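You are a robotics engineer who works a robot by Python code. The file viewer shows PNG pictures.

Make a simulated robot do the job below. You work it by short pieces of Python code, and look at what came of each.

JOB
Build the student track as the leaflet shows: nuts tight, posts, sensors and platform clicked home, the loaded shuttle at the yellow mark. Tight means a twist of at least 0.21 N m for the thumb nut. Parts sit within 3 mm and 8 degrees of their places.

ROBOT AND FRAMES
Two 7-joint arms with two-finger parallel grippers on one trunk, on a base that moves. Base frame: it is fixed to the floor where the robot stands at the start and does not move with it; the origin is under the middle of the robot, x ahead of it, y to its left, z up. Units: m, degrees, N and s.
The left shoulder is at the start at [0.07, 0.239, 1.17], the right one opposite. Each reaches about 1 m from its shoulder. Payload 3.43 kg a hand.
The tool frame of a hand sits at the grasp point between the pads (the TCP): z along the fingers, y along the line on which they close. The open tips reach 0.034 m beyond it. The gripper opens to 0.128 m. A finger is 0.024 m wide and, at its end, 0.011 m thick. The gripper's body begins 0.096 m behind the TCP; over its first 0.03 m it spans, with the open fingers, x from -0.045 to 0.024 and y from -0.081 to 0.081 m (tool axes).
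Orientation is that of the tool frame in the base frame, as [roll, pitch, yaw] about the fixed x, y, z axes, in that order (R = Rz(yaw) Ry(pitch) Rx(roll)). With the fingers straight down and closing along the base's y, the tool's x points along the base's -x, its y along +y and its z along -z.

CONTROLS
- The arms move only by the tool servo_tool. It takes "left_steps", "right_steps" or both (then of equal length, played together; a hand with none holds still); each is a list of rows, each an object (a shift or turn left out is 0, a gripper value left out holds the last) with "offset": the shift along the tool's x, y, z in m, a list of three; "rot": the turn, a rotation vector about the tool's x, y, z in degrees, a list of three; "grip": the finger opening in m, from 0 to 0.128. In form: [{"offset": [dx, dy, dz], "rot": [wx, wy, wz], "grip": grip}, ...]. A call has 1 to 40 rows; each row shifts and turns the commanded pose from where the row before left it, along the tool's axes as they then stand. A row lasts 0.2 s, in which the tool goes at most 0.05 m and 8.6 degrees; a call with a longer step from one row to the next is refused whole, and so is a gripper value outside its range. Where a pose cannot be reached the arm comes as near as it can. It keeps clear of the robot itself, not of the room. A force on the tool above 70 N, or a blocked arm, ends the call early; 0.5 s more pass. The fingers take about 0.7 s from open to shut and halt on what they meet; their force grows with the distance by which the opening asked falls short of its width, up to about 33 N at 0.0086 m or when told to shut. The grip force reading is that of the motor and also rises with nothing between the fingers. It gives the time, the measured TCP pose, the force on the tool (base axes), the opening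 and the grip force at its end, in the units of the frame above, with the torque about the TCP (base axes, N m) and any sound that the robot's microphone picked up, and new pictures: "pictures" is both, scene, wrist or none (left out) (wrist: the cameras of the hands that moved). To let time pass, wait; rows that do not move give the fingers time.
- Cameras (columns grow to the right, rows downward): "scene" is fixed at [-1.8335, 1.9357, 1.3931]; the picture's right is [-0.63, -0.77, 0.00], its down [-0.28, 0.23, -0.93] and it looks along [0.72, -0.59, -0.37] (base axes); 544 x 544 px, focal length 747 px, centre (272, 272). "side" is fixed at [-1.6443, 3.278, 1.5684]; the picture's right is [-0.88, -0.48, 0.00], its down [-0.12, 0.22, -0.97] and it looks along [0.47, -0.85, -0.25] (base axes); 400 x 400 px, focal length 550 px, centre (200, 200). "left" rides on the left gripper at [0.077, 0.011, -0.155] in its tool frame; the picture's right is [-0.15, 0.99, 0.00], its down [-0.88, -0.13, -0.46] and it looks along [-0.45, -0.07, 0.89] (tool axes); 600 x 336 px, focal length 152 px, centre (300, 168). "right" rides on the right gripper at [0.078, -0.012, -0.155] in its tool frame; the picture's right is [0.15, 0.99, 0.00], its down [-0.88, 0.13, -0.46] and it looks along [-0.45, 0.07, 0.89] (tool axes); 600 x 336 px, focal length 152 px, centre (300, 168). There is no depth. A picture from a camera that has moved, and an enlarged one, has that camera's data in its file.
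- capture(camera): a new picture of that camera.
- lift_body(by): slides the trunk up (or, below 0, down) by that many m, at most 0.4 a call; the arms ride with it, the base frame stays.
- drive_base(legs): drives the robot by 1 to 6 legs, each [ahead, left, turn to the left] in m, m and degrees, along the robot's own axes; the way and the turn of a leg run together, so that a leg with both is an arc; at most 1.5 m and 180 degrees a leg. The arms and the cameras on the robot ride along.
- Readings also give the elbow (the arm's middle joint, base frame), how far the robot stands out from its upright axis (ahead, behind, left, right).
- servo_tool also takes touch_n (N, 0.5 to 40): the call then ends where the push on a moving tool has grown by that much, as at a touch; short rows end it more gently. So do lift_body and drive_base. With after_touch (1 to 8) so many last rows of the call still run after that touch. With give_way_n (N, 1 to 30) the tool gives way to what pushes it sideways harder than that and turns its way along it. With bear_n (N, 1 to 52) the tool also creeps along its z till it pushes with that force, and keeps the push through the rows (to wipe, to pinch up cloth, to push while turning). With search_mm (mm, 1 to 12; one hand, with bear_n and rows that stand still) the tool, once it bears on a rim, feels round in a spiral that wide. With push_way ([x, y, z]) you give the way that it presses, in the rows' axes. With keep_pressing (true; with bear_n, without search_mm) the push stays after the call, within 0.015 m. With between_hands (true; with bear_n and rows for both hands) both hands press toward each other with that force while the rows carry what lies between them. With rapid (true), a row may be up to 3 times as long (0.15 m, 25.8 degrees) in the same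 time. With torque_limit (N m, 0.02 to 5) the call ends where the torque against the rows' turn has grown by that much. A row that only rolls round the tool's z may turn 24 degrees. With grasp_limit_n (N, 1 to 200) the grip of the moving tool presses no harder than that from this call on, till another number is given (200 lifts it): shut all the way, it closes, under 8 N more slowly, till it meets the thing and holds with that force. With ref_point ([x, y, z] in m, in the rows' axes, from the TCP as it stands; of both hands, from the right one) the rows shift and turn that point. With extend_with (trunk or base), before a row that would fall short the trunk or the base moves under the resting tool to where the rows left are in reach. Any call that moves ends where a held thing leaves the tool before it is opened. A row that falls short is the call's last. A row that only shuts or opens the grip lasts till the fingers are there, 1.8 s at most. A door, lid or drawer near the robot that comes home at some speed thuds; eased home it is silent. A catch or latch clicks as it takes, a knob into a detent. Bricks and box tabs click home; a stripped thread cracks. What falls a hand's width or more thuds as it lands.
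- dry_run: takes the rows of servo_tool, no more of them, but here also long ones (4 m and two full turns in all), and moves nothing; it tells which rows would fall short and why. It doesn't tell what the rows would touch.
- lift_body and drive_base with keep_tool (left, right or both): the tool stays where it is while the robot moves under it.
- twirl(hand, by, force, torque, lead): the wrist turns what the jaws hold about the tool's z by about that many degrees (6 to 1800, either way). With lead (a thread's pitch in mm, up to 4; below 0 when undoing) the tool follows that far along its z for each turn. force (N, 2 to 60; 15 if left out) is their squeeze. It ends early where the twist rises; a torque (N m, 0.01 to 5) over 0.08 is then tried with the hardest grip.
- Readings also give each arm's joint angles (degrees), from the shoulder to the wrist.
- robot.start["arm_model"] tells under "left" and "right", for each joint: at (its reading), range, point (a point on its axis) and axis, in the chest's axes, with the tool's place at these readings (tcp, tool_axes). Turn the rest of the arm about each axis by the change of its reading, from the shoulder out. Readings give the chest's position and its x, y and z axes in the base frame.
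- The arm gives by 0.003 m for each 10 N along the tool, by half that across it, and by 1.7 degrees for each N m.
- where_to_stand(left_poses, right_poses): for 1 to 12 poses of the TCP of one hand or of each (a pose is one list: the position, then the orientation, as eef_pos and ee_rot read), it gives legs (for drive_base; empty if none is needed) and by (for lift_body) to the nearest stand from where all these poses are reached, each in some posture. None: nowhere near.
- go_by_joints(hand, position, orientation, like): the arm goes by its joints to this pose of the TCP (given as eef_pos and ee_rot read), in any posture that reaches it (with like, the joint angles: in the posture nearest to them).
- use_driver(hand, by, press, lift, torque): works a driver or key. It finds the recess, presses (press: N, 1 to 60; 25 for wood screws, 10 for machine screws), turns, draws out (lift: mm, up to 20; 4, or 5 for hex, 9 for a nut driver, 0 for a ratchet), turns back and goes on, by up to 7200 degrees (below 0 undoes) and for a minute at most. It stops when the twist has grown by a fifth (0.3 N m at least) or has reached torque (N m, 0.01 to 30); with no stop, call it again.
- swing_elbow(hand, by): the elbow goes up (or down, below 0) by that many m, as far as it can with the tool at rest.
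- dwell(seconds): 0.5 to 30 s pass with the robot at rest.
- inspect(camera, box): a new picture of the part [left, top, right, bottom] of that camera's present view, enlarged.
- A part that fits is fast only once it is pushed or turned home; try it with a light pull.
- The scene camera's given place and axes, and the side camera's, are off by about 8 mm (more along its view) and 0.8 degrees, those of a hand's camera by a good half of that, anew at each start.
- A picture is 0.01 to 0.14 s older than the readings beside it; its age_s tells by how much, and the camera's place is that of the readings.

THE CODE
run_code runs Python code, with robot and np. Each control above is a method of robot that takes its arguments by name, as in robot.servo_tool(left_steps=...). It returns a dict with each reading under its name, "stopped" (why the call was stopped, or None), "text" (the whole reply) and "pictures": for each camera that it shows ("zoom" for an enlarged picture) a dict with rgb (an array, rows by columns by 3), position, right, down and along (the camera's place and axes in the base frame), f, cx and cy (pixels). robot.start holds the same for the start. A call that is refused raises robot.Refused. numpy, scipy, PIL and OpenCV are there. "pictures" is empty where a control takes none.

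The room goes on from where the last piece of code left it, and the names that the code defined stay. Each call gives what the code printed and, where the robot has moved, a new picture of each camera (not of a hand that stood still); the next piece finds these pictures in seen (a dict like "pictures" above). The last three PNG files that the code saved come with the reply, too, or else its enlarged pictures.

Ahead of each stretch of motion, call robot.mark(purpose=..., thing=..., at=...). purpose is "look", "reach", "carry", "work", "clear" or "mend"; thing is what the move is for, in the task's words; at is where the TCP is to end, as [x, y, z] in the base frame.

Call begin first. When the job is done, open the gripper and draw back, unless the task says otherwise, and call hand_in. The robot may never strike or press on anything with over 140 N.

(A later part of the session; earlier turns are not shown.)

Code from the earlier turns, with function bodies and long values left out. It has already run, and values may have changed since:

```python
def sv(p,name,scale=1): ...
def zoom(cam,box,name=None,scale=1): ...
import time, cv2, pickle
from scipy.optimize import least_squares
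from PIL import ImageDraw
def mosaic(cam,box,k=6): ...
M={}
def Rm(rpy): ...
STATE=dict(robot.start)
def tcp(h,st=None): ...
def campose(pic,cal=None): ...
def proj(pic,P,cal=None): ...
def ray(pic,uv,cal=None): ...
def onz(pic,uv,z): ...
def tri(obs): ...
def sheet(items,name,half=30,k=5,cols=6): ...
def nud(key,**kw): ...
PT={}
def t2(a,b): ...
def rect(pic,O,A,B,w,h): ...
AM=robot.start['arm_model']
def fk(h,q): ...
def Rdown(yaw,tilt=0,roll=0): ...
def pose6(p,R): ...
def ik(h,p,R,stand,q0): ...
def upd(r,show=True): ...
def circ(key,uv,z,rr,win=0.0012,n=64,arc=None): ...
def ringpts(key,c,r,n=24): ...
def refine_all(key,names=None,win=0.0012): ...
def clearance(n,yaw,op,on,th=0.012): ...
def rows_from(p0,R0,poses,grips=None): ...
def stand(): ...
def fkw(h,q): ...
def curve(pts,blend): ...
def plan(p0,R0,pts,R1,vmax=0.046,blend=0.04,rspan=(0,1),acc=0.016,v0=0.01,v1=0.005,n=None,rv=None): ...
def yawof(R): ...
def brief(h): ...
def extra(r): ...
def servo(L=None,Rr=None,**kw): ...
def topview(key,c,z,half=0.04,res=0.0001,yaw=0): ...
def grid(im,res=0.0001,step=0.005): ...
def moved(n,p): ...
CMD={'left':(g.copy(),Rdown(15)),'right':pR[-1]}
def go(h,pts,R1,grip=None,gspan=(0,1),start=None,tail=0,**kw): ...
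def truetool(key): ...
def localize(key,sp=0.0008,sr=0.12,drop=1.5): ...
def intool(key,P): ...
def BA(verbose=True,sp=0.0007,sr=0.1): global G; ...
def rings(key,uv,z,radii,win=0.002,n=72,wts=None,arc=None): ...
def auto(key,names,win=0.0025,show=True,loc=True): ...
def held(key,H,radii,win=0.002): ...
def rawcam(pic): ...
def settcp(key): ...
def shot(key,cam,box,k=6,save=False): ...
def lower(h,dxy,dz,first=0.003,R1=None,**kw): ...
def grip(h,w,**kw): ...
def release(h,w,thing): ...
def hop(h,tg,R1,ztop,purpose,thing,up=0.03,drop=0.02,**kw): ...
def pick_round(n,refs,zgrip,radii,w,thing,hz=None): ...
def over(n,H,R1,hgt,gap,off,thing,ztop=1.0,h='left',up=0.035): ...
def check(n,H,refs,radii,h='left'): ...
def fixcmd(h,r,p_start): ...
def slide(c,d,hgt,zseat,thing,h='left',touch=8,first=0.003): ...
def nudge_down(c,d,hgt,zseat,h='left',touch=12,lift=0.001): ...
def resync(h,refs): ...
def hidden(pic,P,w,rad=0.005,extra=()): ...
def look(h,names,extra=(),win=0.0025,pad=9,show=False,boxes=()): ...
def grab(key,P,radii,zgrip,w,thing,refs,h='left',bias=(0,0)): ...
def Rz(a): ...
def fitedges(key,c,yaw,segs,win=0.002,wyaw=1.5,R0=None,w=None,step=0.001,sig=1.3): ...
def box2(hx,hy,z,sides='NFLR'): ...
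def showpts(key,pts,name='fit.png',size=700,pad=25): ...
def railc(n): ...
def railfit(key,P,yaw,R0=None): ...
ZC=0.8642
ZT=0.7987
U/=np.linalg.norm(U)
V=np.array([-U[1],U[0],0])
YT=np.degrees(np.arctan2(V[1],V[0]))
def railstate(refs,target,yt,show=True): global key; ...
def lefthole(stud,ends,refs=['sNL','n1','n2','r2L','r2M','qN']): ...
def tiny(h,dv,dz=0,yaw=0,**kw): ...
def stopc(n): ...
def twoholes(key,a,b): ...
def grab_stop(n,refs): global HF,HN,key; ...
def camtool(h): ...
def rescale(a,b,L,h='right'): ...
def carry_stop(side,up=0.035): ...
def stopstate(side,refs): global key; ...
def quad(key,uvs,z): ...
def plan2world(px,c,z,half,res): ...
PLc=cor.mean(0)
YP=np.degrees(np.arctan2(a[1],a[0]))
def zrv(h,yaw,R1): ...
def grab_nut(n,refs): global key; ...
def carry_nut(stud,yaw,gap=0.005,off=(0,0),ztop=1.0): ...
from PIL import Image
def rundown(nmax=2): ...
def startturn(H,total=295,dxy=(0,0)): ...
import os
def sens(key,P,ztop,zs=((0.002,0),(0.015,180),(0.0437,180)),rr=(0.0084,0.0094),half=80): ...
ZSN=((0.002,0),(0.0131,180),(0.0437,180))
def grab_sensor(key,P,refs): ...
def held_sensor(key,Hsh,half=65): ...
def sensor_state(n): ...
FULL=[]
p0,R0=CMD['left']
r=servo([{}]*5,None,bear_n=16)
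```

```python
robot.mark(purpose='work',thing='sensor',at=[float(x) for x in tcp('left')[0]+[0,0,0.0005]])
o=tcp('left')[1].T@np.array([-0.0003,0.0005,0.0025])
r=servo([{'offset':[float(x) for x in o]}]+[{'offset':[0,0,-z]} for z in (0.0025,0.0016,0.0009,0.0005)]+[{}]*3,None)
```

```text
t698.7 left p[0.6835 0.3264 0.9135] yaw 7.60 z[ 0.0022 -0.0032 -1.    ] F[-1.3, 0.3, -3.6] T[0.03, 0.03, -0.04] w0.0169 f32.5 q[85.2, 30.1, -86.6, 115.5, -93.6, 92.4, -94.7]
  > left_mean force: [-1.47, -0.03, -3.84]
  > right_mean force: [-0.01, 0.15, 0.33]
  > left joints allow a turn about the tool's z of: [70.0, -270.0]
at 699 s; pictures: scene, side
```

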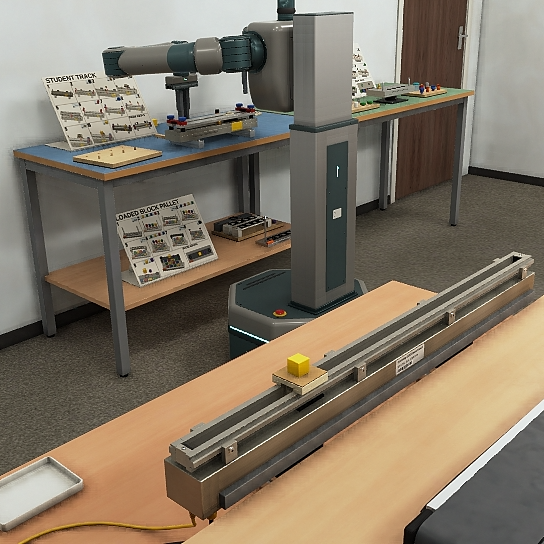

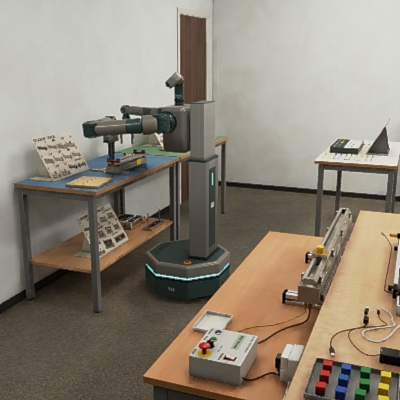

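```python
FULL.append('oL')
release('left',0.036,'sensor')
key,it=look('left',['nFR','nNR','nFL','nNL'],[PT['oL'],PT['oL']+[0,0,0.05],PT['mark']],pad=14)
o,pts=sens(key,PT['oL']+[0,0,0.0437],PT['oL'][2]+0.0437,ZSN)
p,R=truetool(key); CMD['left']=(p,CMD['left'][1])
C0=np.array([1.07,0.22,ZT+0.015]); its=[]
for k in ['Lcube1','Lcube2','Rcube1','Rcube2','sc0']:
    uv=proj(M[k],C0); print(k,M[k]['rgb'].shape,uv,campose(M[k])[0],'adj' in M[k]); 
    im=M[k]['rgb'].astype(int); m=(im[...,0]>120)&(im[...,1]>90)&(im[...,2]<0.35*im[...,1])&(im[...,1]>0.68*im[...,0])
    Y,X=np.nonzero(m); s=np.hypot(X-uv[0],Y-uv[1])<220
    if s.sum()>50: u2=(np.median(X[s]),np.median(Y[s])); its.append((k,u2,'cube')); print('  yellow at',u2,s.sum())
sheet(its,'fit.png',half=170,k=2,cols=3)
```

```text
t700.1 left p[0.684  0.3243 0.9141] yaw 7.60 z[ 0.0005 -0.0035 -1.    ] F[0.7, 0.1, -0.1] T[0.01, 0.0, 0.02] w0.0356 f0.1 q[85.3, 30.0, -86.6, 115.3, -93.5, 92.4, -94.8]
  > left_mean force: [-0.48, 0.22, 0.02]
  > right_mean force: [-0.03, -0.26, 0.03]
  > left joints allow a turn about the tool's z of: [70.0, -270.0]
nFR [ 0.58 -0.2 ]; nNR [ 0.48 -0.02]; nFL [0.47 0.41]; nNL [0.45 0.08]; 
L106 n 4 res [0.1 0.1 1.2 0.4] adj [-0.14 -0.17 -0.03] [ 0.01  0.11 -0.01]
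 true-cmd [ 0.77  1.   -0.42] rot [-0.13  0.06  0.04]
 dz 0.002: off [ 0.3  -0.08] r 8.8 s 1.64
 dz 0.0131: off [ 0.06 -0.03] r 8.7 s 1.56
 dz 0.0437: off [ 0.31 -0.03] r 9.04 s 1.15
Lcube1 (300, 420, 3) [85.6848 51.1714] [0.6231 0.3317 1.118 ] True
  yellow at (np.float64(155.0), np.float64(143.0)) 30195
Lcube2 (642, 2034, 3) [1662.533   452.2259] [0.6507 0.1248 1.1078] True
  yellow at (np.float64(1742.0), np.float64(379.0)) 21263
Rcube1 (240, 420, 3) [109.0845 195.1481] [0.6161 0.2173 1.0773] True
  yellow at (np.float64(198.0), np.float64(120.0)) 21088
Rcube2 (270, 390, 3) [117.3233 214.1639] [0.8111 0.3069 1.008 ] True
  yellow at (np.float64(183.0), np.float64(140.0)) 27571
sc0 (840, 2040, 3) [882.5951 372.5164] [-1.8406  1.9455  1.3989] False
  yellow at (np.float64(870.0), np.float64(376.0)) 1049
at 700 s; pictures: scene, left, side
```

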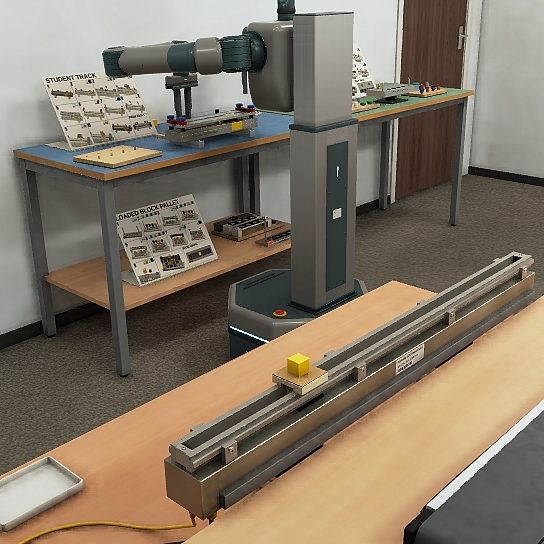

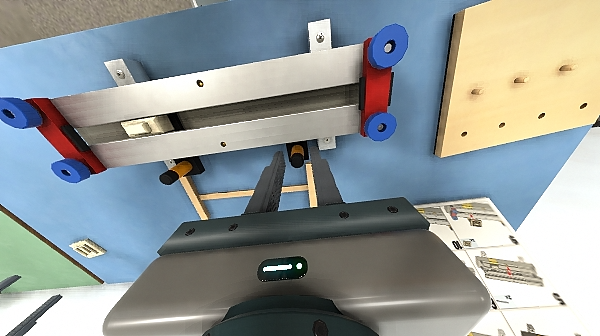

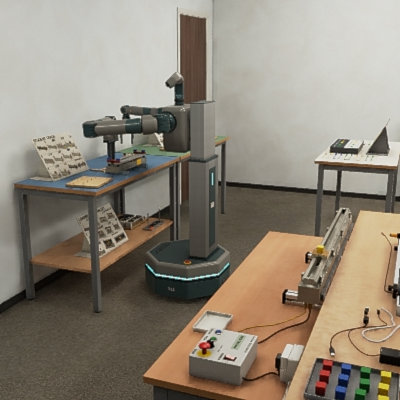

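```python
print(len(its)); sheet(its,'b.png',half=170,k=2,cols=3); print(os.getcwd())
```

```text
5
/workdir/runs/start0
at 700 s; pictures: none, as the robot has not moved
```

View /workdir/runs/start0/b.png

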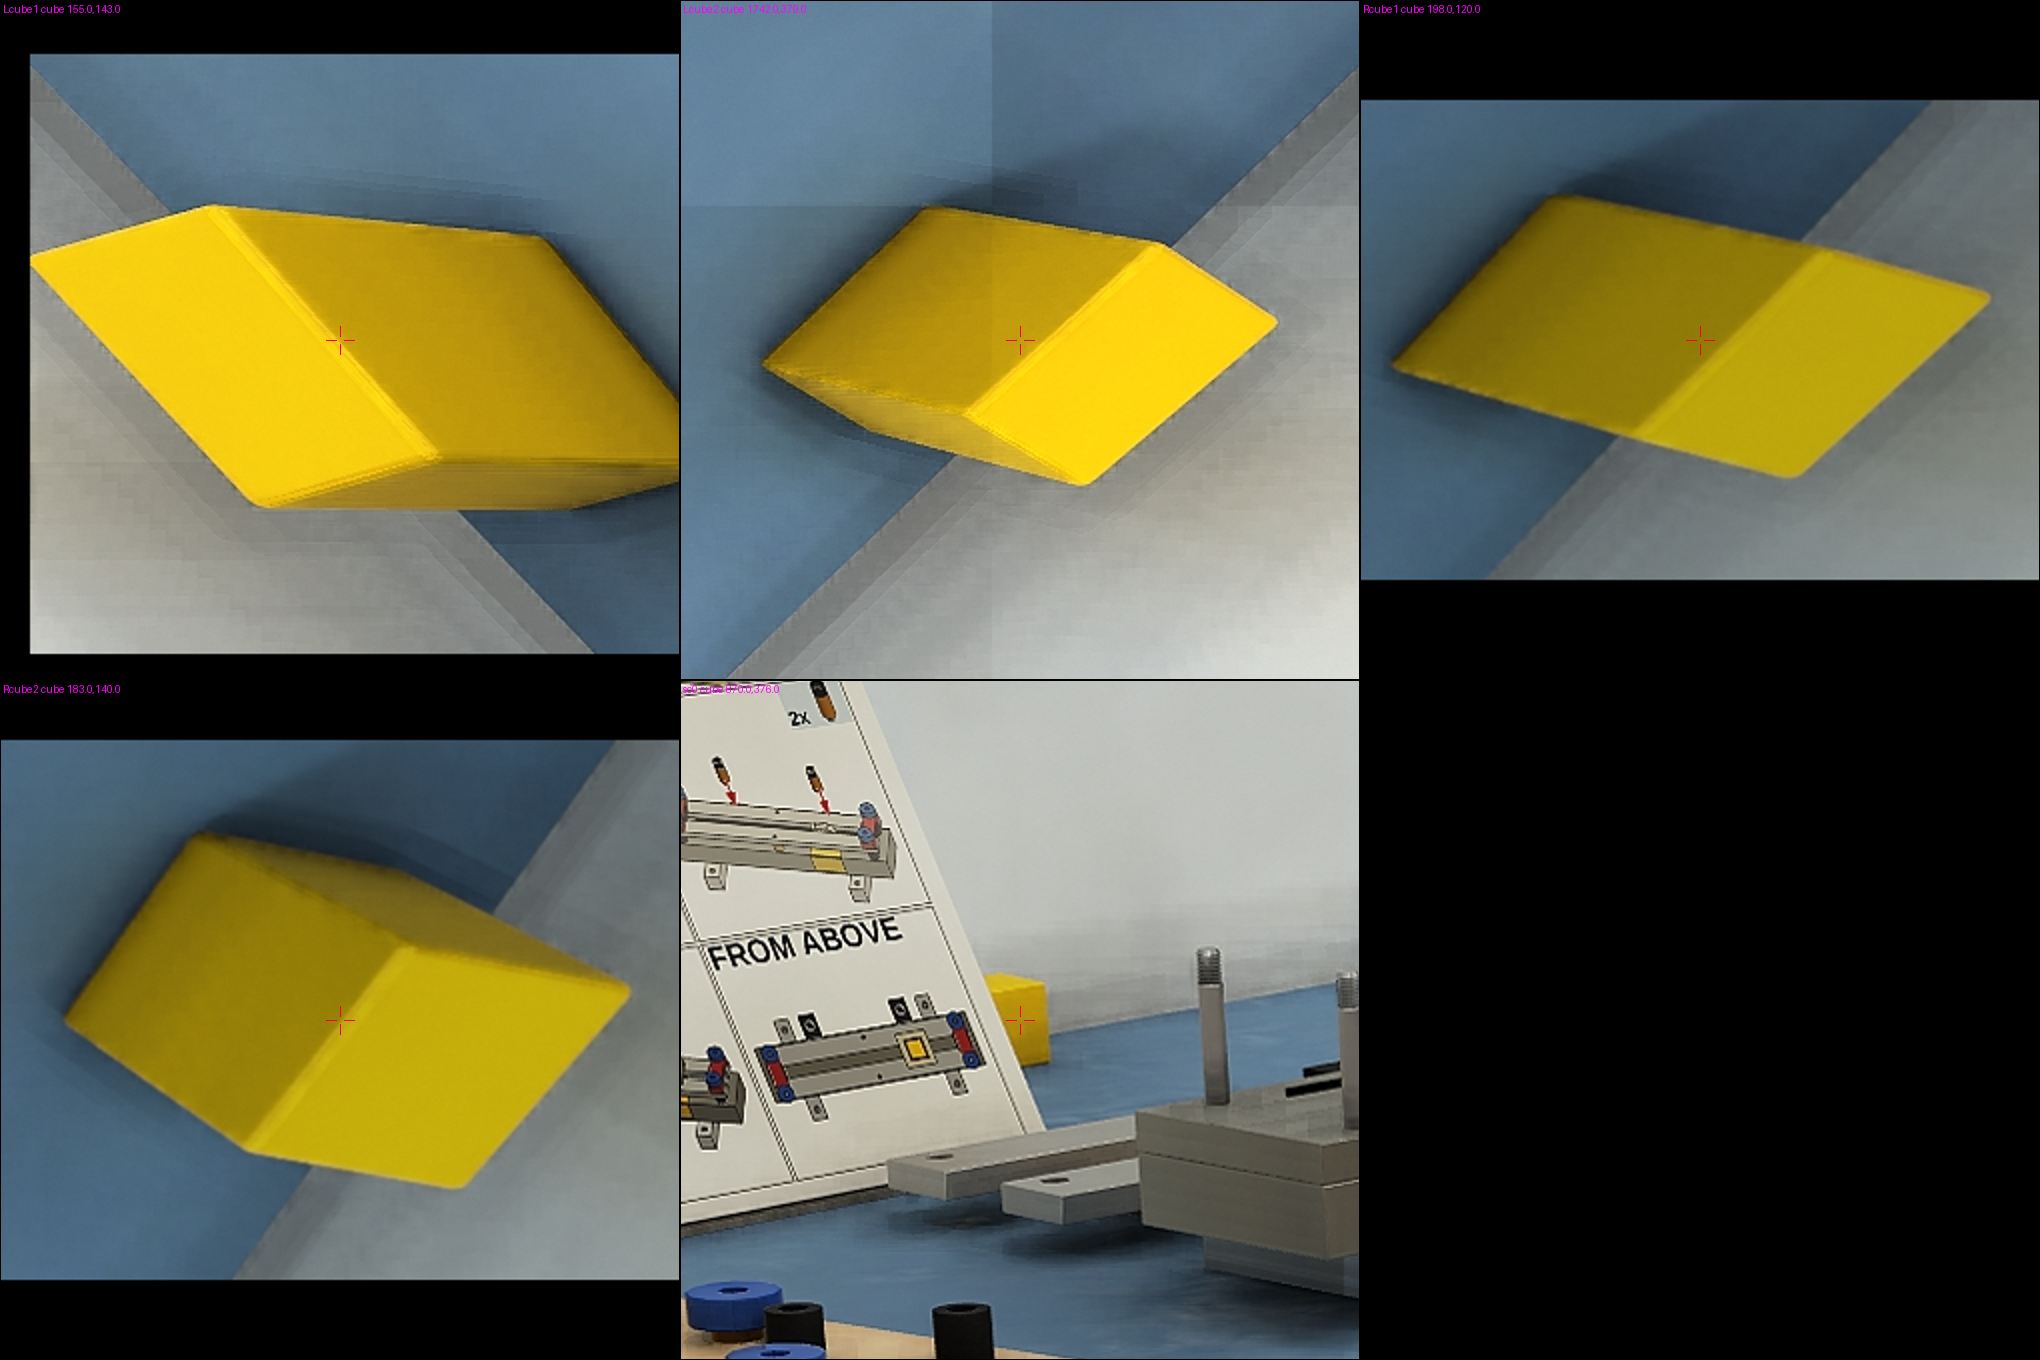

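```python
from scipy.spatial import ConvexHull
import itertools
def ymask(key,uv,rad=260):
    im=M[key]['rgb'].astype(float); s=(np.minimum(im[...,0],im[...,1]*1.25)-im[...,2])/(im.max(-1)+8)
    m=(s>0.28)&(im[...,0]>im[...,1]*0.95)&(im[...,1]>0.62*im[...,0]); n,lab=cv2.connectedComponents(m.astype(np.uint8))
    u,v=int(uv[0]),int(uv[1]); w=lab[max(0,v-10):v+10,max(0,u-10):u+10]; l=np.bincount(w[w>0]).argmax()
    cs,_=cv2.findContours((lab==l).astype(np.uint8),cv2.RETR_EXTERNAL,cv2.CHAIN_APPROX_NONE); c=max(cs,key=len)[:,0,:].astype(float)+0.5
    H,W=m.shape; return c[(c[:,0]>3)&(c[:,0]<W-3)&(c[:,1]>3)&(c[:,1]<H-3)]
def cubeverts(s,h=None,ch=0.0008):
    h=h or s; out=[]
    for sg in itertools.product((-1,1),repeat=3):
        for k in range(3):
            v=np.array([s/2-ch,s/2-ch,h/2-ch]); v[k]+=ch; out.append(v*sg)
    return np.array(out)
def hulld(uv,pts):
    eq=ConvexHull(uv).equations; return (pts@eq[:,:2].T+eq[:,2]).max(1)+0.5
CT={k:ymask(k,u) for k,u,_ in its if k!='sc0'}
def res(x,keys=CT):
    W=np.array([x[0],x[1],x[5]+x[4]/2])+cubeverts(x[3],x[4])@Rz(x[2]).T
    return np.concatenate([hulld(proj(M[k],W),CT[k][::3]) for k in keys])
s=least_squares(res,[1.09,0.24,10,0.03,0.03,ZT],x_scale=[1e-3,1e-3,1,1e-3,1e-3,1e-3],loss='soft_l1'); print(s.x,np.std(s.fun))
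for k in CT:
    s1=least_squares(lambda y:res([y[0],y[1],y[2],0.03,0.03,ZT],[k]),s.x[:3],x_scale=[1e-3,1e-3,1],loss='soft_l1'); print(k,s1.x,np.std(s1.fun))
CUBE=s.x
# table's back edge
for k,pts in [('Lcube2',[(1742+(735-1020)/2,379+(672-340)/2),(1742+(1355-1020)/2,379+(72-340)/2)]),('Rcube2',[(183+(235-340)/2,140+(1277-1020)/2),(183+(615-340)/2,140+(742-1020)/2)])]:
    print([onz(M[k],u,ZT) for u in pts])
```

```text
[1.0656 0.2457 1.8842 0.0301 0.03   0.7996] 1.5852629116322414
Lcube1 [1.0665 0.2454 2.9356] 0.38091791208349524
Lcube2 [1.0666 0.2458 2.2661] 0.39791056482436865
Rcube1 [1.0673 0.2466 1.5493] 0.7533892350958922
Rcube2 [1.0675 0.2453 2.9981] 0.40734886081360033
[array([1.107 , 0.1917, 0.7987]), array([1.0921, 0.3039, 0.7987])]
[array([1.1069, 0.1972, 0.7987]), array([1.0955, 0.283 , 0.7987])]
at 700 s; pictures: none, as the robot has not moved
```

```python
CUBEC=np.array([1.0668,0.2457,ZT+0.015]); CYAW=2.5
print(AM['left']['range'],AM['right']['range'])
ZPL=ZC+0.029+0.008
for h in('left','right'):
    q0=np.array(STATE[h+'_joint angles'])
    for t in(20,25,28,30,33,36,40):
        R=Rdown(CYAW,t); p=CUBEC-R[:,2]*0.034+[0.003,0,0]
        q,e,el=ik(h,p,R,stand(),np.array([80,30,-80,50,-90,70,-95.]) if h=='left' else np.array([90,-10,-90,50,-90,70,-60.]))
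        R2=Rdown(YT,t); p2=np.r_[PT['mark'][:2],ZPL+0.015]-R2[:,2]*0.034
        q2,e2,el2=ik(h,p2,R2,stand(),q0)
        print(h,t,'pick',np.round(q).astype(int),round(e,1),np.round(el,2),'| place',np.round(q2).astype(int),round(e2,1),np.round(el2,2))
print(len(os.listdir('pics')),sorted(os.listdir('pics'))[-12:])
```

```text
[[-66.0, 170.0], [-23.0, 147.0], [-147.0, 147.0], [2.0, 144.0], [-164.0, 164.0], [-115.0, 115.0], [-172.0, 172.0]] [[-66.0, 170.0], [-23.0, 147.0], [-147.0, 147.0], [2.0, 144.0], [-164.0, 164.0], [-115.0, 115.0], [-172.0, 172.0]]
left 20 pick [  80  -16  -74   10 -118   62 -158] 11.4 [0.63 0.32 1.11] | place [  89    2  -89  122 -108  101  -62] 0.0 [0.64 0.45 1.16]
left 25 pick [  81  -12  -93   17 -103   59 -151] 0.0 [0.64 0.34 1.11] | place [  88    1  -90  124 -113  104  -59] 0.0 [0.65 0.44 1.16]
left 28 pick [  82   -7  -96   31 -107   58 -140] 0.0 [0.64 0.38 1.11] | place [  88    0  -91  126 -116  107  -57] 0.0 [0.65 0.43 1.15]
left 30 pick [  82   -5  -98   36 -110   56 -136] 0.0 [0.64 0.4  1.11] | place [  87   -1  -91  127 -118  108  -56] 0.0 [0.65 0.43 1.15]
left 33 pick [  82   -2  -99   42 -114   55 -129] 0.0 [0.64 0.41 1.11] | place [  87   -2  -92  128 -120  110  -55] 0.0 [0.65 0.42 1.15]
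left 36 pick [  82   -1 -101   47 -119   53 -123] 0.0 [0.64 0.43 1.11] | place [  86   -3  -94  129 -123  113  -54] 0.0 [0.65 0.41 1.14]
left 40 pick [  82    1 -102   52 -125   52 -116] 0.0 [0.64 0.44 1.1 ] | place [  88   -4  -98  130 -126  113  -50] 0.0 [0.65 0.4  1.15]
right 20 pick [  82  -12  -97   10  -96   64 -150] 1.0 [0.67 0.11 1.11] | place [  84   27  -83  141 -109  104  -70] 0.0 [ 0.69 -0.18  1.13]
right 25 pick [  85   -2 -104   34 -100   60 -132] 0.0 [0.69 0.04 1.12] | place [  78   24  -78  142 -114  113  -71] 7.4 [ 0.69 -0.16  1.09]
right 28 pick [  86    0 -107   41 -103   58 -125] 0.0 [0.7  0.02 1.13] | place [  79   23  -81  142 -115  113  -69] 14.1 [ 0.69 -0.15  1.1 ]
right 30 pick [  86    1 -109   45 -105   56 -121] 0.0 [0.7  0.01 1.13] | place [  80   23  -83  142 -116  113  -67] 18.5 [ 0.7  -0.15  1.11]
right 33 pick [  87    3 -112   49 -109   54 -115] 0.0 [0.7  0.   1.14] | place [  82   21  -86  142 -117  113  -65] 24.8 [ 0.7  -0.14  1.12]
right 36 pick [  88    3 -114   53 -113   52 -109] 0.0 [ 0.7  -0.    1.14] | place [  84   20  -90  142 -118  113  -62] 30.8 [ 0.7  -0.12  1.13]
right 40 pick [  89    4 -118   58 -119   50 -101] 0.0 [ 0.7  -0.01  1.15] | place [  88   17  -96  142 -120  113  -57] 38.1 [ 0.71 -0.1   1.15]
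3650 ['994_zoom.json', '994_zoom.png', '995_zoom.json', '995_zoom.png', '996_zoom.json', '996_zoom.png', '997_zoom.json', '997_zoom.png', '998_scene.json', '998_scene.png', '999_zoom.json', '999_zoom.png']
at 700 s; pictures: none, as the robot has not moved
```

```python
import json,glob
fs=sorted(glob.glob('pics/*_left.json')+glob.glob('pics/*_right.json'),key=lambda s:int(s.split('/')[1].split('_')[0]))
print(len(fs)); print(json.load(open(fs[-1])))
def loadpic(f):
    j=json.load(open(f)); j['rgb']=np.array(Image.open(f[:-5]+'.png').convert('RGB')); return j
cand=[]
for f in fs:
    j=json.load(open(f)); 
    try: uv=proj(j,np.array([[1.02,0.359,1.064],[0.87,0.335,0.80],[0.95,0.35,0.93]]))
    except Exception as e: print(e); break
    al=(np.array([[1.02,0.359,1.064],[0.87,0.335,0.80],[0.95,0.35,0.93]])-j['position'])@np.array(j['along'])
    ok=(uv[:,0]>5)&(uv[:,0]<595)&(uv[:,1]>5)&(uv[:,1]<200)&(al>0)
    if ok[1:].all(): cand.append((f,np.round(j['position'],2),ok[0]))
for c_ in cand[::max(1,len(cand)//40)]: print(c_)
```

```text
442
{'position': [0.9507, -0.191, 1.086], 'right': [0.8808, 0.4735, -0.0004], 'down': [0.4215, -0.7837, 0.4563], 'along': [0.2157, -0.4021, -0.8899], 'f': 152.4, 'cx': 300.0, 'cy': 168.0, 'age_s': 0.037}
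'cam'
at 700 s; pictures: none, as the robot has not moved
```

```python
def loadpic(f,img=True):
    j=json.load(open(f)); j['cam']=f.split('_')[1][:-5]
    if img: j['rgb']=np.array(Image.open(f[:-5]+'.png').convert('RGB'))
    return j
E=np.array([[1.02,0.359,1.064],[0.87,0.335,0.80],[0.95,0.35,0.93]])
cand=[]
for f in fs:
    j=loadpic(f,False); uv=proj(j,E); al=(E-j['position'])@np.array(j['along'])
    ok=(uv[:,0]>5)&(uv[:,0]<595)&(uv[:,1]>5)&(uv[:,1]<331)&(al>0)&~((uv[:,1]>205)&(uv[:,0]>105)&(uv[:,0]<490))
    if ok[1:].all(): cand.append((f,np.round(j['position'],2),bool(ok[0])))
print(len(cand))
for c_ in cand: print(c_)
```

```text
52
('pics/205_left.json', array([0.62, 0.08, 1.11]), False)
('pics/206_left.json', array([0.62, 0.08, 1.11]), False)
('pics/227_left.json', array([0.62, 0.08, 1.11]), False)
('pics/228_left.json', array([0.62, 0.08, 1.11]), False)
('pics/229_left.json', array([0.62, 0.08, 1.11]), False)
('pics/231_left.json', array([0.62, 0.08, 1.09]), False)
('pics/232_left.json', array([0.62, 0.08, 1.09]), False)
('pics/246_left.json', array([0.62, 0.08, 1.09]), False)
('pics/247_left.json', array([0.62, 0.08, 1.09]), False)
('pics/263_left.json', array([0.62, 0.08, 1.06]), False)
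('pics/264_left.json', array([0.62, 0.08, 1.06]), False)
('pics/355_left.json', array([0.63, 0.34, 1.11]), False)
('pics/356_left.json', array([0.63, 0.34, 1.11]), False)
('pics/361_left.json', array([0.63, 0.34, 1.11]), False)
('pics/362_left.json', array([0.63, 0.34, 1.11]), False)
('pics/365_left.json', array([0.63, 0.34, 1.09]), False)
('pics/366_left.json', array([0.63, 0.34, 1.09]), False)
('pics/367_left.json', array([0.63, 0.34, 1.09]), False)
('pics/373_left.json', array([0.63, 0.34, 1.09]), False)
('pics/700_right.json', array([0.63, 0.31, 1.11]), False)
('pics/701_right.json', array([0.63, 0.31, 1.11]), False)
('pics/702_right.json', array([0.63, 0.31, 1.11]), False)
('pics/733_right.json', array([0.63, 0.31, 1.09]), False)
('pics/734_right.json', array([0.63, 0.31, 1.09]), False)
('pics/767_right.json', array([0.63, 0.31, 1.09]), False)
('pics/769_right.json', array([0.63, 0.31, 1.09]), False)
('pics/770_right.json', array([0.63, 0.31, 1.09]), False)
('pics/803_right.json', array([0.63, 0.31, 1.09]), False)
('pics/844_right.json', array([0.81, 0.3 , 1.01]), False)
('pics/845_right.json', array([0.81, 0.3 , 1.01]), False)
('pics/886_right.json', array([0.62, 0.15, 1.11]), False)
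('pics/887_right.json', array([0.62, 0.15, 1.11]), False)
('pics/907_right.json', array([0.62, 0.15, 1.11]), False)
('pics/909_right.json', array([0.62, 0.15, 1.1 ]), False)
('pics/910_right.json', array([0.62, 0.15, 1.1 ]), False)
('pics/930_right.json', array([0.62, 0.15, 1.1 ]), False)
('pics/932_right.json', array([0.62, 0.15, 1.1 ]), False)
('pics/933_right.json', array([0.62, 0.15, 1.1 ]), False)
('pics/953_right.json', array([0.62, 0.15, 1.1 ]), False)
('pics/955_right.json', array([0.62, 0.15, 1.09]), False)
('pics/956_right.json', array([0.62, 0.15, 1.09]), False)
('pics/976_right.json', array([0.62, 0.15, 1.09]), False)
('pics/1019_right.json', array([0.88, 0.  , 1.01]), False)
('pics/1020_right.json', array([0.88, 0.  , 1.01]), False)
('pics/1029_right.json', array([0.88, 0.  , 1.01]), False)
('pics/1030_right.json', array([0.88, 0.  , 1.01]), False)
('pics/1139_left.json', array([0.67, 0.49, 1.11]), False)
('pics/1140_left.json', array([0.67, 0.49, 1.11]), False)
('pics/1149_left.json', array([0.67, 0.49, 1.11]), False)
('pics/1151_left.json', array([0.67, 0.49, 1.11]), False)
('pics/1152_left.json', array([0.67, 0.49, 1.11]), False)
('pics/1161_left.json', array([0.67, 0.49, 1.11]), False)
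at 700 s; pictures: none, as the robot has not moved
```

```python
out=Image.new('RGB',(1800,1008))
for i,f in enumerate(['pics/844_right.json','pics/1019_right.json','pics/1139_left.json','pics/355_left.json']):
    j=loadpic(f); M['old%d'%i]=j; im=Image.fromarray(j['rgb']).resize((900,504),Image.BICUBIC); d_=ImageDraw.Draw(im)
    for u in proj(j,np.vstack([E,CUBEC]))*1.5: d_.ellipse([u[0]-3,u[1]-3,u[0]+3,u[1]+3],outline=(255,0,0))
    out.paste(im,((i%2)*900,(i//2)*504))
out.save('b.png')
```

```text
at 700 s; pictures: b.png
```

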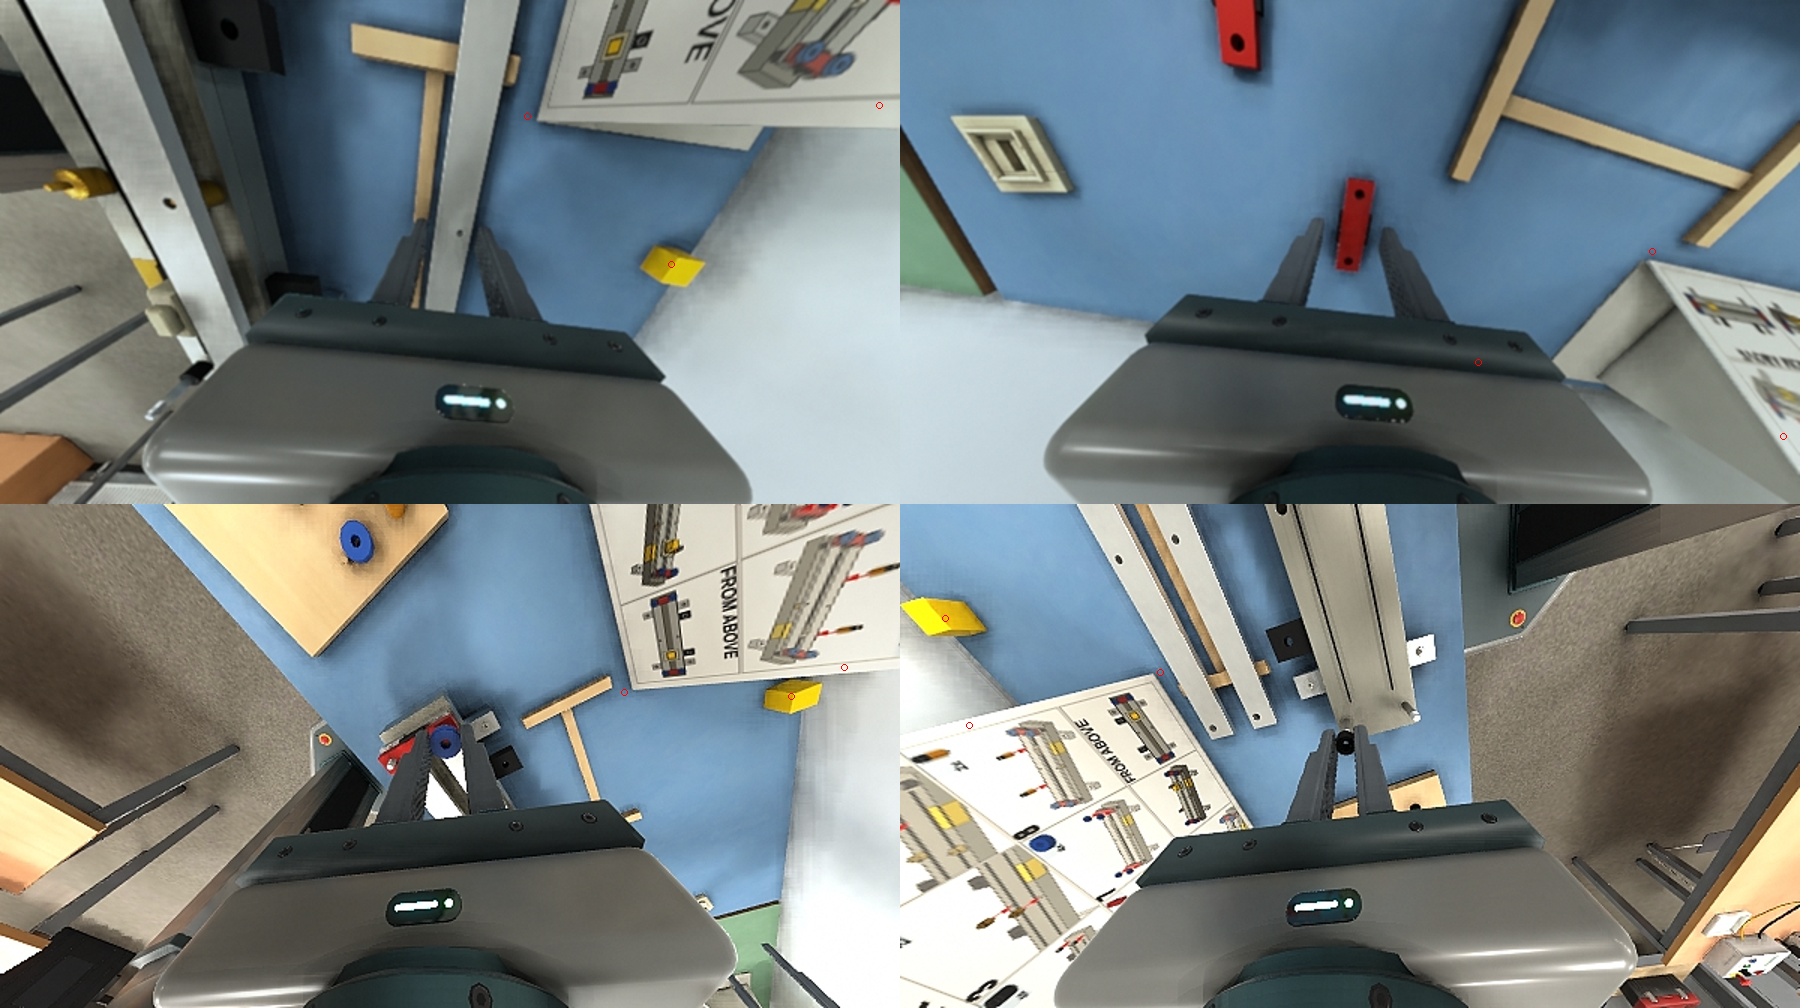

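```python
ed={'old0':[(537,122),(899,127)],'old1':[(748,259),(890,500)],'old2':[(633,185),(899,167)],'old3':[(255,170),(0,230)]}
N=[];D=[]
for k,(a,b) in ed.items():
    p,d1=ray(M[k],np.array(a)/1.5); p,d2=ray(M[k],np.array(b)/1.5); n=np.cross(d1,d2); n/=np.linalg.norm(n); N.append(n); D.append(n@p)
N=np.array(N);D=np.array(D); LE=[]
for z in(0.80,0.86,0.93,1.0,1.064):
    xy,rs,_,_=np.linalg.lstsq(N[:,:2],D-N[:,2]*z,rcond=None); LE.append(np.r_[xy,z]); print(z,xy,np.round((N[:,:2]@xy-D+N[:,2]*z)*1000,1))
print('corner',tri([(k,np.array(v[0])/1.5) for k,v in ed.items()]),'plate',onz(M['old0'],np.array([748,151])/1.5,ZT+0.003))
for f in fs[::-1]:
    j=loadpic(f,False)
    if j['cam']=='left' and abs(j['position'][1]-0.61)<0.02 and abs(j['position'][0]-0.595)<0.02: break
print(f,j['position']); M['old4']=loadpic(f); im=Image.fromarray(M['old4']['rgb']).crop((400,90,600,190)).resize((1200,600),Image.BICUBIC); im.save('b.png')
```

```text
0.8 [0.8778 0.335 ] [-2.1  1.   1.   0.8]
0.86 [0.9159 0.339 ] [-0.  -0.4 -0.8  0.9]
0.93 [0.9603 0.3436] [ 2.5 -2.  -3.   1. ]
1.0 [1.0048 0.3483] [ 4.9 -3.6 -5.1  1. ]
1.064 [1.0454 0.3526] [ 7.2 -5.1 -7.   1.1]
corner [0.8785 0.335  0.8014] plate [1.0691 0.3586 0.8017]
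pics/1397_left.json [0.5917, 0.6145, 1.0297]
at 700 s; pictures: b.png
```

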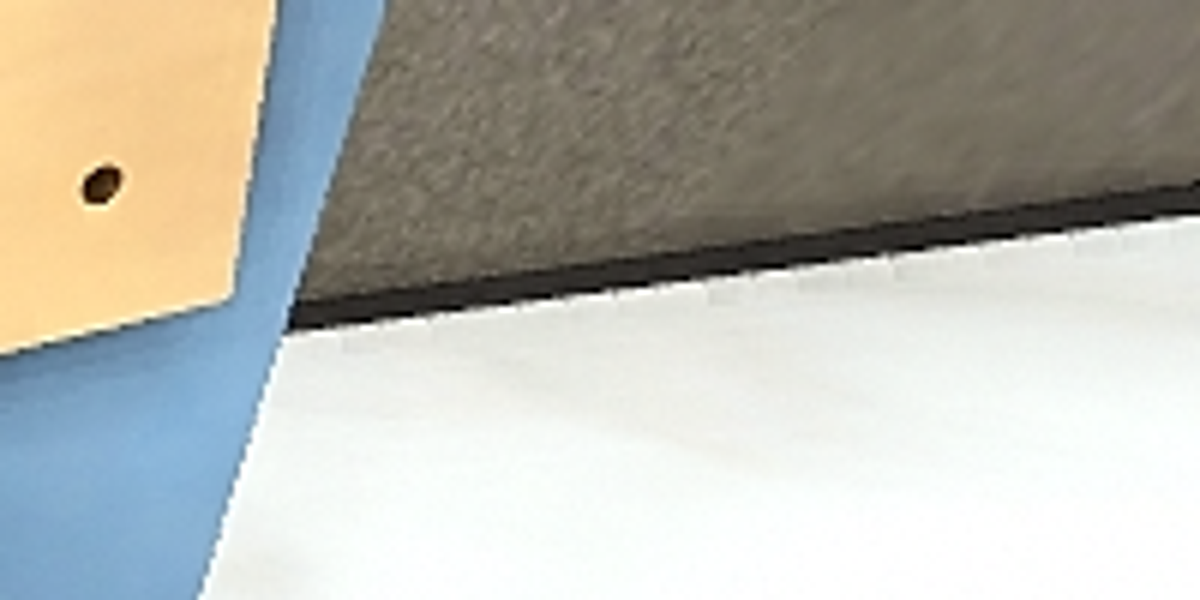

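```python
for u in[(300,302),(1195,181)]:
    P=onz(M['old4'],np.array(u)/6+[400,90],0.0); print('wall foot',P,'V',(P-CUBEC)[:2]@V[:2])
j=loadpic(fs[-2] if 'left' in fs[-2] else fs[-3]); print(j['cam'])
p,R=tcp('left')
for u in[(159,254),(429,225),(103,325),(492,305),(483,286),(113,307)]:
    o,d_=ray(j,np.array(u,float)); o=R.T@(o-p); d_=R.T@d_
    print(u,[np.round(o+d_*(x-o[0])/d_[0],3).tolist() for x in(0.024,0.03)])
ims=[topview(k,PT['mark'],ZC+0.037,half=0.03,res=0.0001,yaw=YT) for k in('L96','L98','L106')]
out=Image.new('RGB',(1800,600))
for i,im in enumerate(ims): out.paste(im if isinstance(im,Image.Image) else Image.fromarray(im),(600*i,0))
out.save('b.png')
```

```text
wall foot [0.9188 1.6677 0.    ] V 0.042143701642399244
wall foot [0.7921 2.5938 0.    ] V 0.039603977453897786
left
(159, 254) [[0.024, -0.058, -0.119], [0.03, -0.051, -0.123]]
(429, 225) [[0.024, 0.063, -0.118], [0.03, 0.058, -0.123]]
(103, 325) [[0.024, -0.057, -0.143], [0.03, -0.049, -0.145]]
(492, 305) [[0.024, 0.06, -0.145], [0.03, 0.055, -0.147]]
(483, 286) [[0.024, 0.062, -0.14], [0.03, 0.057, -0.143]]
(113, 307) [[0.024, -0.059, -0.138], [0.03, -0.051, -0.141]]
at 700 s; pictures: b.png
```

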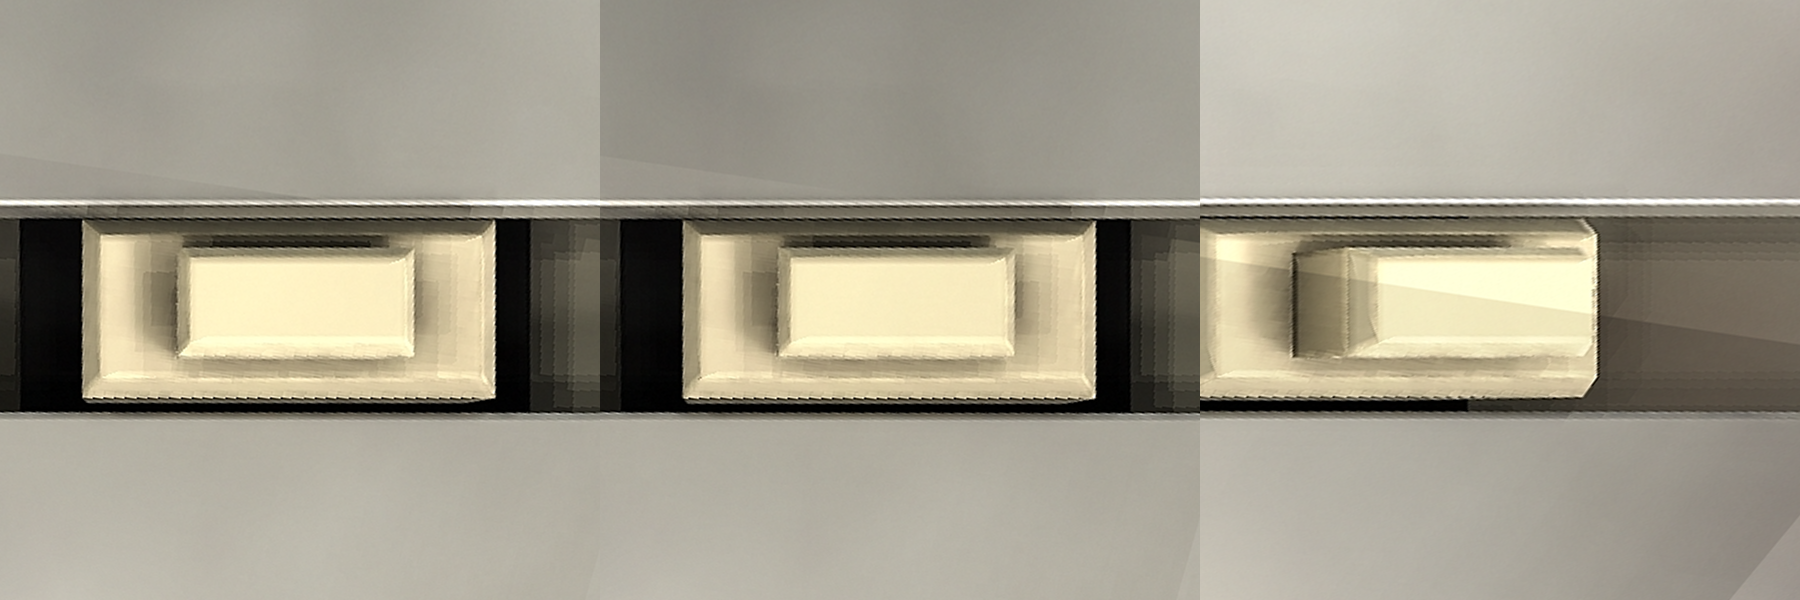

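```python
PT['tongue']=np.r_[PT['mark'][:2]-0.0004*U[:2]-0.0002*V[:2],ZC+0.037]
TILT=28; RG=Rdown(CYAW,TILT); pG=CUBEC-RG[:,2]*0.034+[0.003,0,0]; pH=pG-RG[:,2]*0.035
p0,R0=CMD['left']
pts=[np.r_[p0[:2],0.975],np.array([0.83,0.236,0.975]),pH-RG[:,2]*0.085,pH]
kw=dict(blend=[0.033,0.07,0.05],rspan=(0.08,0.8))
ps=plan(p0,R0,pts,RG,**kw); rows=rows_from(p0,R0,ps,[None]*len(ps))
print(robot.dry_run(left_steps=rows)['text'])
def body_clear(ps):
    a=np.array([0.8785,0.335,0.80]); up=np.array([0.632,0.079,1.0]); up/=np.linalg.norm(up); lf=-np.r_[U[:2],0]; best=[]
    B=np.array([[x,y,z] for x in(-0.045,0.024) for y in(-0.081,0.081) for z in(-0.096,-0.13,-0.17)])
    for p,R in ps:
        W=p+B@R.T; s=np.clip((W-a)@up,0,0.32); t=np.clip((W-a)@lf,0,0.45); best.append(np.linalg.norm(W-(a+s[:,None]*up+t[:,None]*lf),axis=1).min())
    return np.round(np.array(best)*1000)
print(body_clear(ps+[(pG,RG)])); print(np.round([p for p,_ in ps],3))
```

```text
every row is in reach
[248. 262. 247. 224. 201. 172. 140. 107.  72.  38.  27.  28.  24.  24.]
[[0.684 0.325 0.932]
 [0.689 0.323 0.963]
 [0.723 0.302 0.975]
 [0.76  0.279 0.975]
 [0.799 0.257 0.974]
 [0.841 0.244 0.972]
 [0.885 0.239 0.967]
 [0.929 0.24  0.96 ]
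 [0.972 0.242 0.951]
 [1.006 0.243 0.927]
 [1.023 0.244 0.902]
 [1.033 0.244 0.884]
 [1.037 0.244 0.875]]
at 700 s; pictures: scene, side
```

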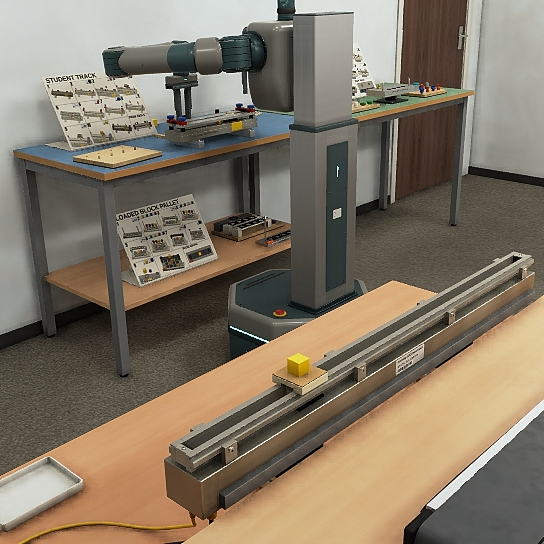

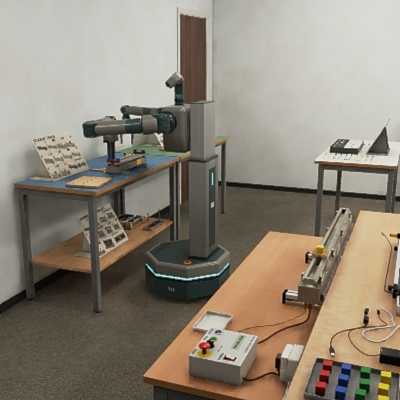

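```python
robot.mark(purpose='reach',thing='yellow cube',at=[float(x) for x in pH])
r=go('left',pts,RG,grip=0.048,gspan=(0.3,0.6),vmax=0.038,acc=0.012,**kw)
```

```text
t703.5 left p[1.0352 0.2425 0.8784] yaw 2.40 z[ 0.4693  0.0144 -0.8829] F[0.4, 0.7, -0.3] T[-0.02, -0.02, 0.01] w0.0475 f0.1 q[83.6, -0.5, -90.5, 47.0, -115.0, 64.8, -131.9]
  > left joints allow a turn about the tool's z of: [40.0, -320.0]
  rows 15 err mm [-2.24 -1.79  3.78] deg [-0.26 -0.01 -0.24]
at 704 s; pictures: scene, left, side
```

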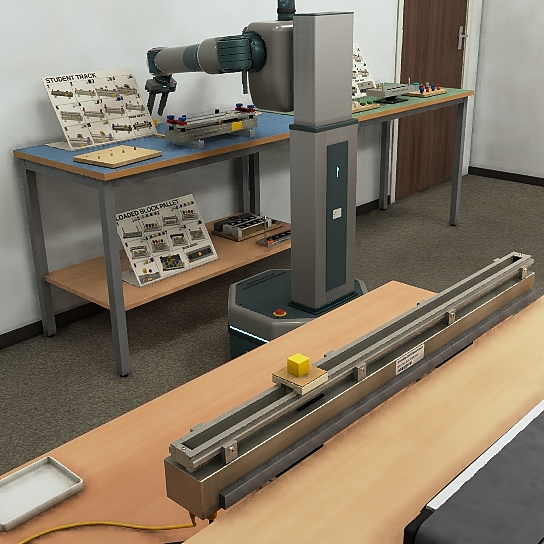

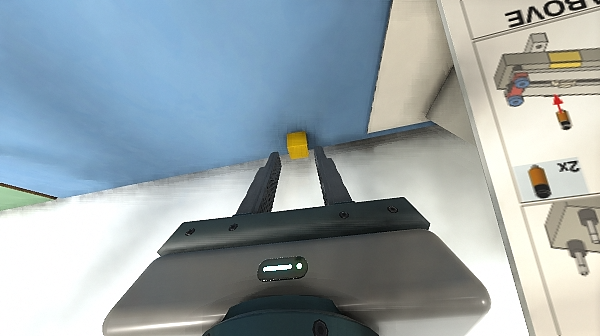

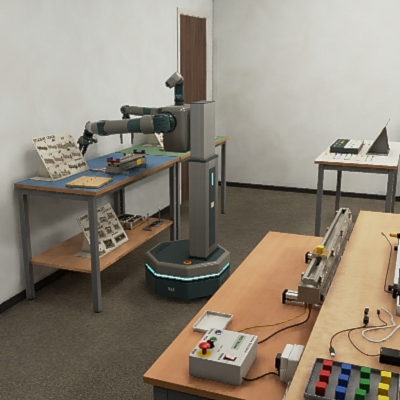

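```python
print(CMD['right'][0],tcp('right')[0],PLc,YP)
key,it=look('right',[],[PLc+[0.045,0,0],PLc-[0.045,0,0],PLc+[0,0.045,0],PLc-[0,0.045,0]]); kP0=key
a=grid(topview(key,PLc,PLc[2],half=0.04,yaw=YP)); b=grid(topview(key,PLc,PLc[2]+0.004,half=0.04,yaw=YP))
Image.fromarray(np.hstack([a,b])).save('b.png')
```

```text
[ 0.9852 -0.2598  0.93  ] [ 0.9874 -0.2618  0.9298] [ 0.9852 -0.2598  0.8069] 19.818307186365434

 true-cmd [ 2.54 -0.59  1.01] rot [-0.02  0.02 -0.06]
at 704 s; pictures: b.png
```

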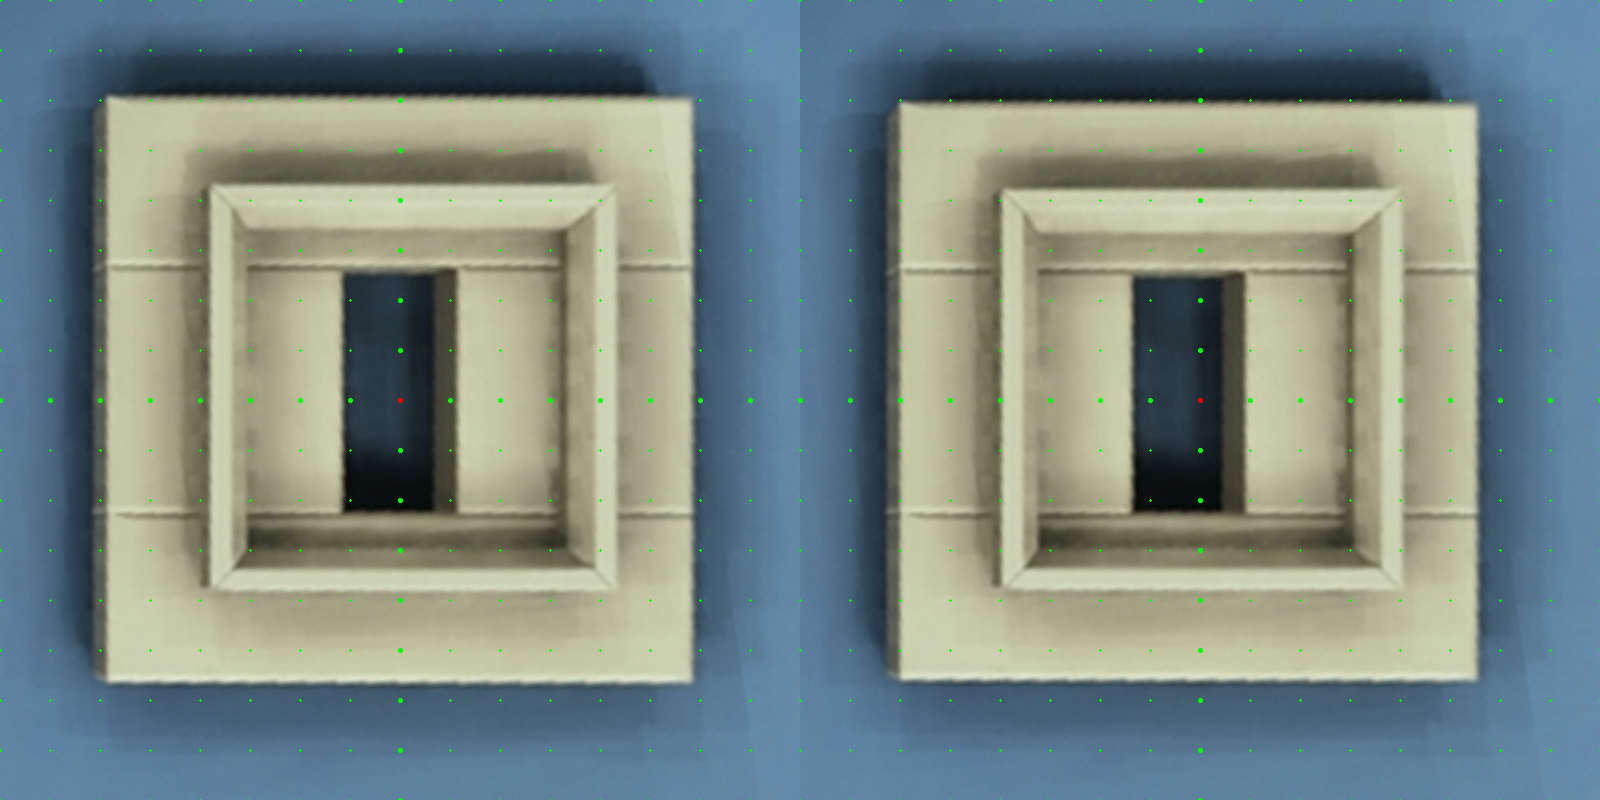

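```python
PLSEG=box2(0.0291,0.0291,0)+box2(0.0121,0.0057,0)+box2(0.0199,0.0199,0.005,'NFR')
c,yw,pts=fitedges(kP0,PLc,YP,PLSEG,win=0.002); print(c-PLc,yw)
p,R=truetool(kP0); d=c-(p+R@[0,0,p[2]-c[2]]); dz=p[2]-(ZT+0.002+0.034); print(d,dz,yawof(R))
R1=Rz(yw-90-yawof(R))@CMD['right'][1]
robot.mark(purpose='reach',thing='platform',at=[float(x) for x in CMD['right'][0]+[d[0],d[1],-dz]])
p0=CMD['right'][0]; dz1=dz-0.014
r=go('right',[p0+[d[0],d[1],-0.04],p0+[d[0],d[1],-dz1]],R1,blend=0.02,rspan=(0,0.6),v1=0.003)
key,it=look('right',[],[PLc+[0.045,0,0],PLc-[0.045,0,0],PLc+[0,0.045,0],PLc-[0,0.045,0]])
c2,yw2,pts=fitedges(key,c,yw,PLSEG,win=0.002); print(c2-c,yw2,intool(key,c2)); showpts(key,pts)
```

```text
[0.0009 0.0004 0.    ] 19.80111171306216
[-0.0017  0.001  -0.    ] 0.09631287789871501 -70.24140406427881
t705.7 right p[ 0.9849 -0.2598  0.8479] yaw -70.30 z[ 0.  0. -1.] F[-0.2, 0.7, -0.4] T[0.0, 0.0, -0.02] w0.075 f0.0 q[78.9, 42.5, -78.2, 45.2, -98.8, 86.9, -100.3]
  > right joints allow a turn about the tool's z of: [270.0, -70.0]
  rows 5 err mm [ 1.32 -1.03  0.21] deg [ 0.   -0.   -0.16]

 true-cmd [-0.23 -0.44  0.45] rot [ 0.06 -0.02 -0.13]
[-0.0024 -0.0004  0.    ] 19.76970888459409 [-0.0007  0.0001  0.0412]
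at 706 s; pictures: scene, right, side, fit.png
```

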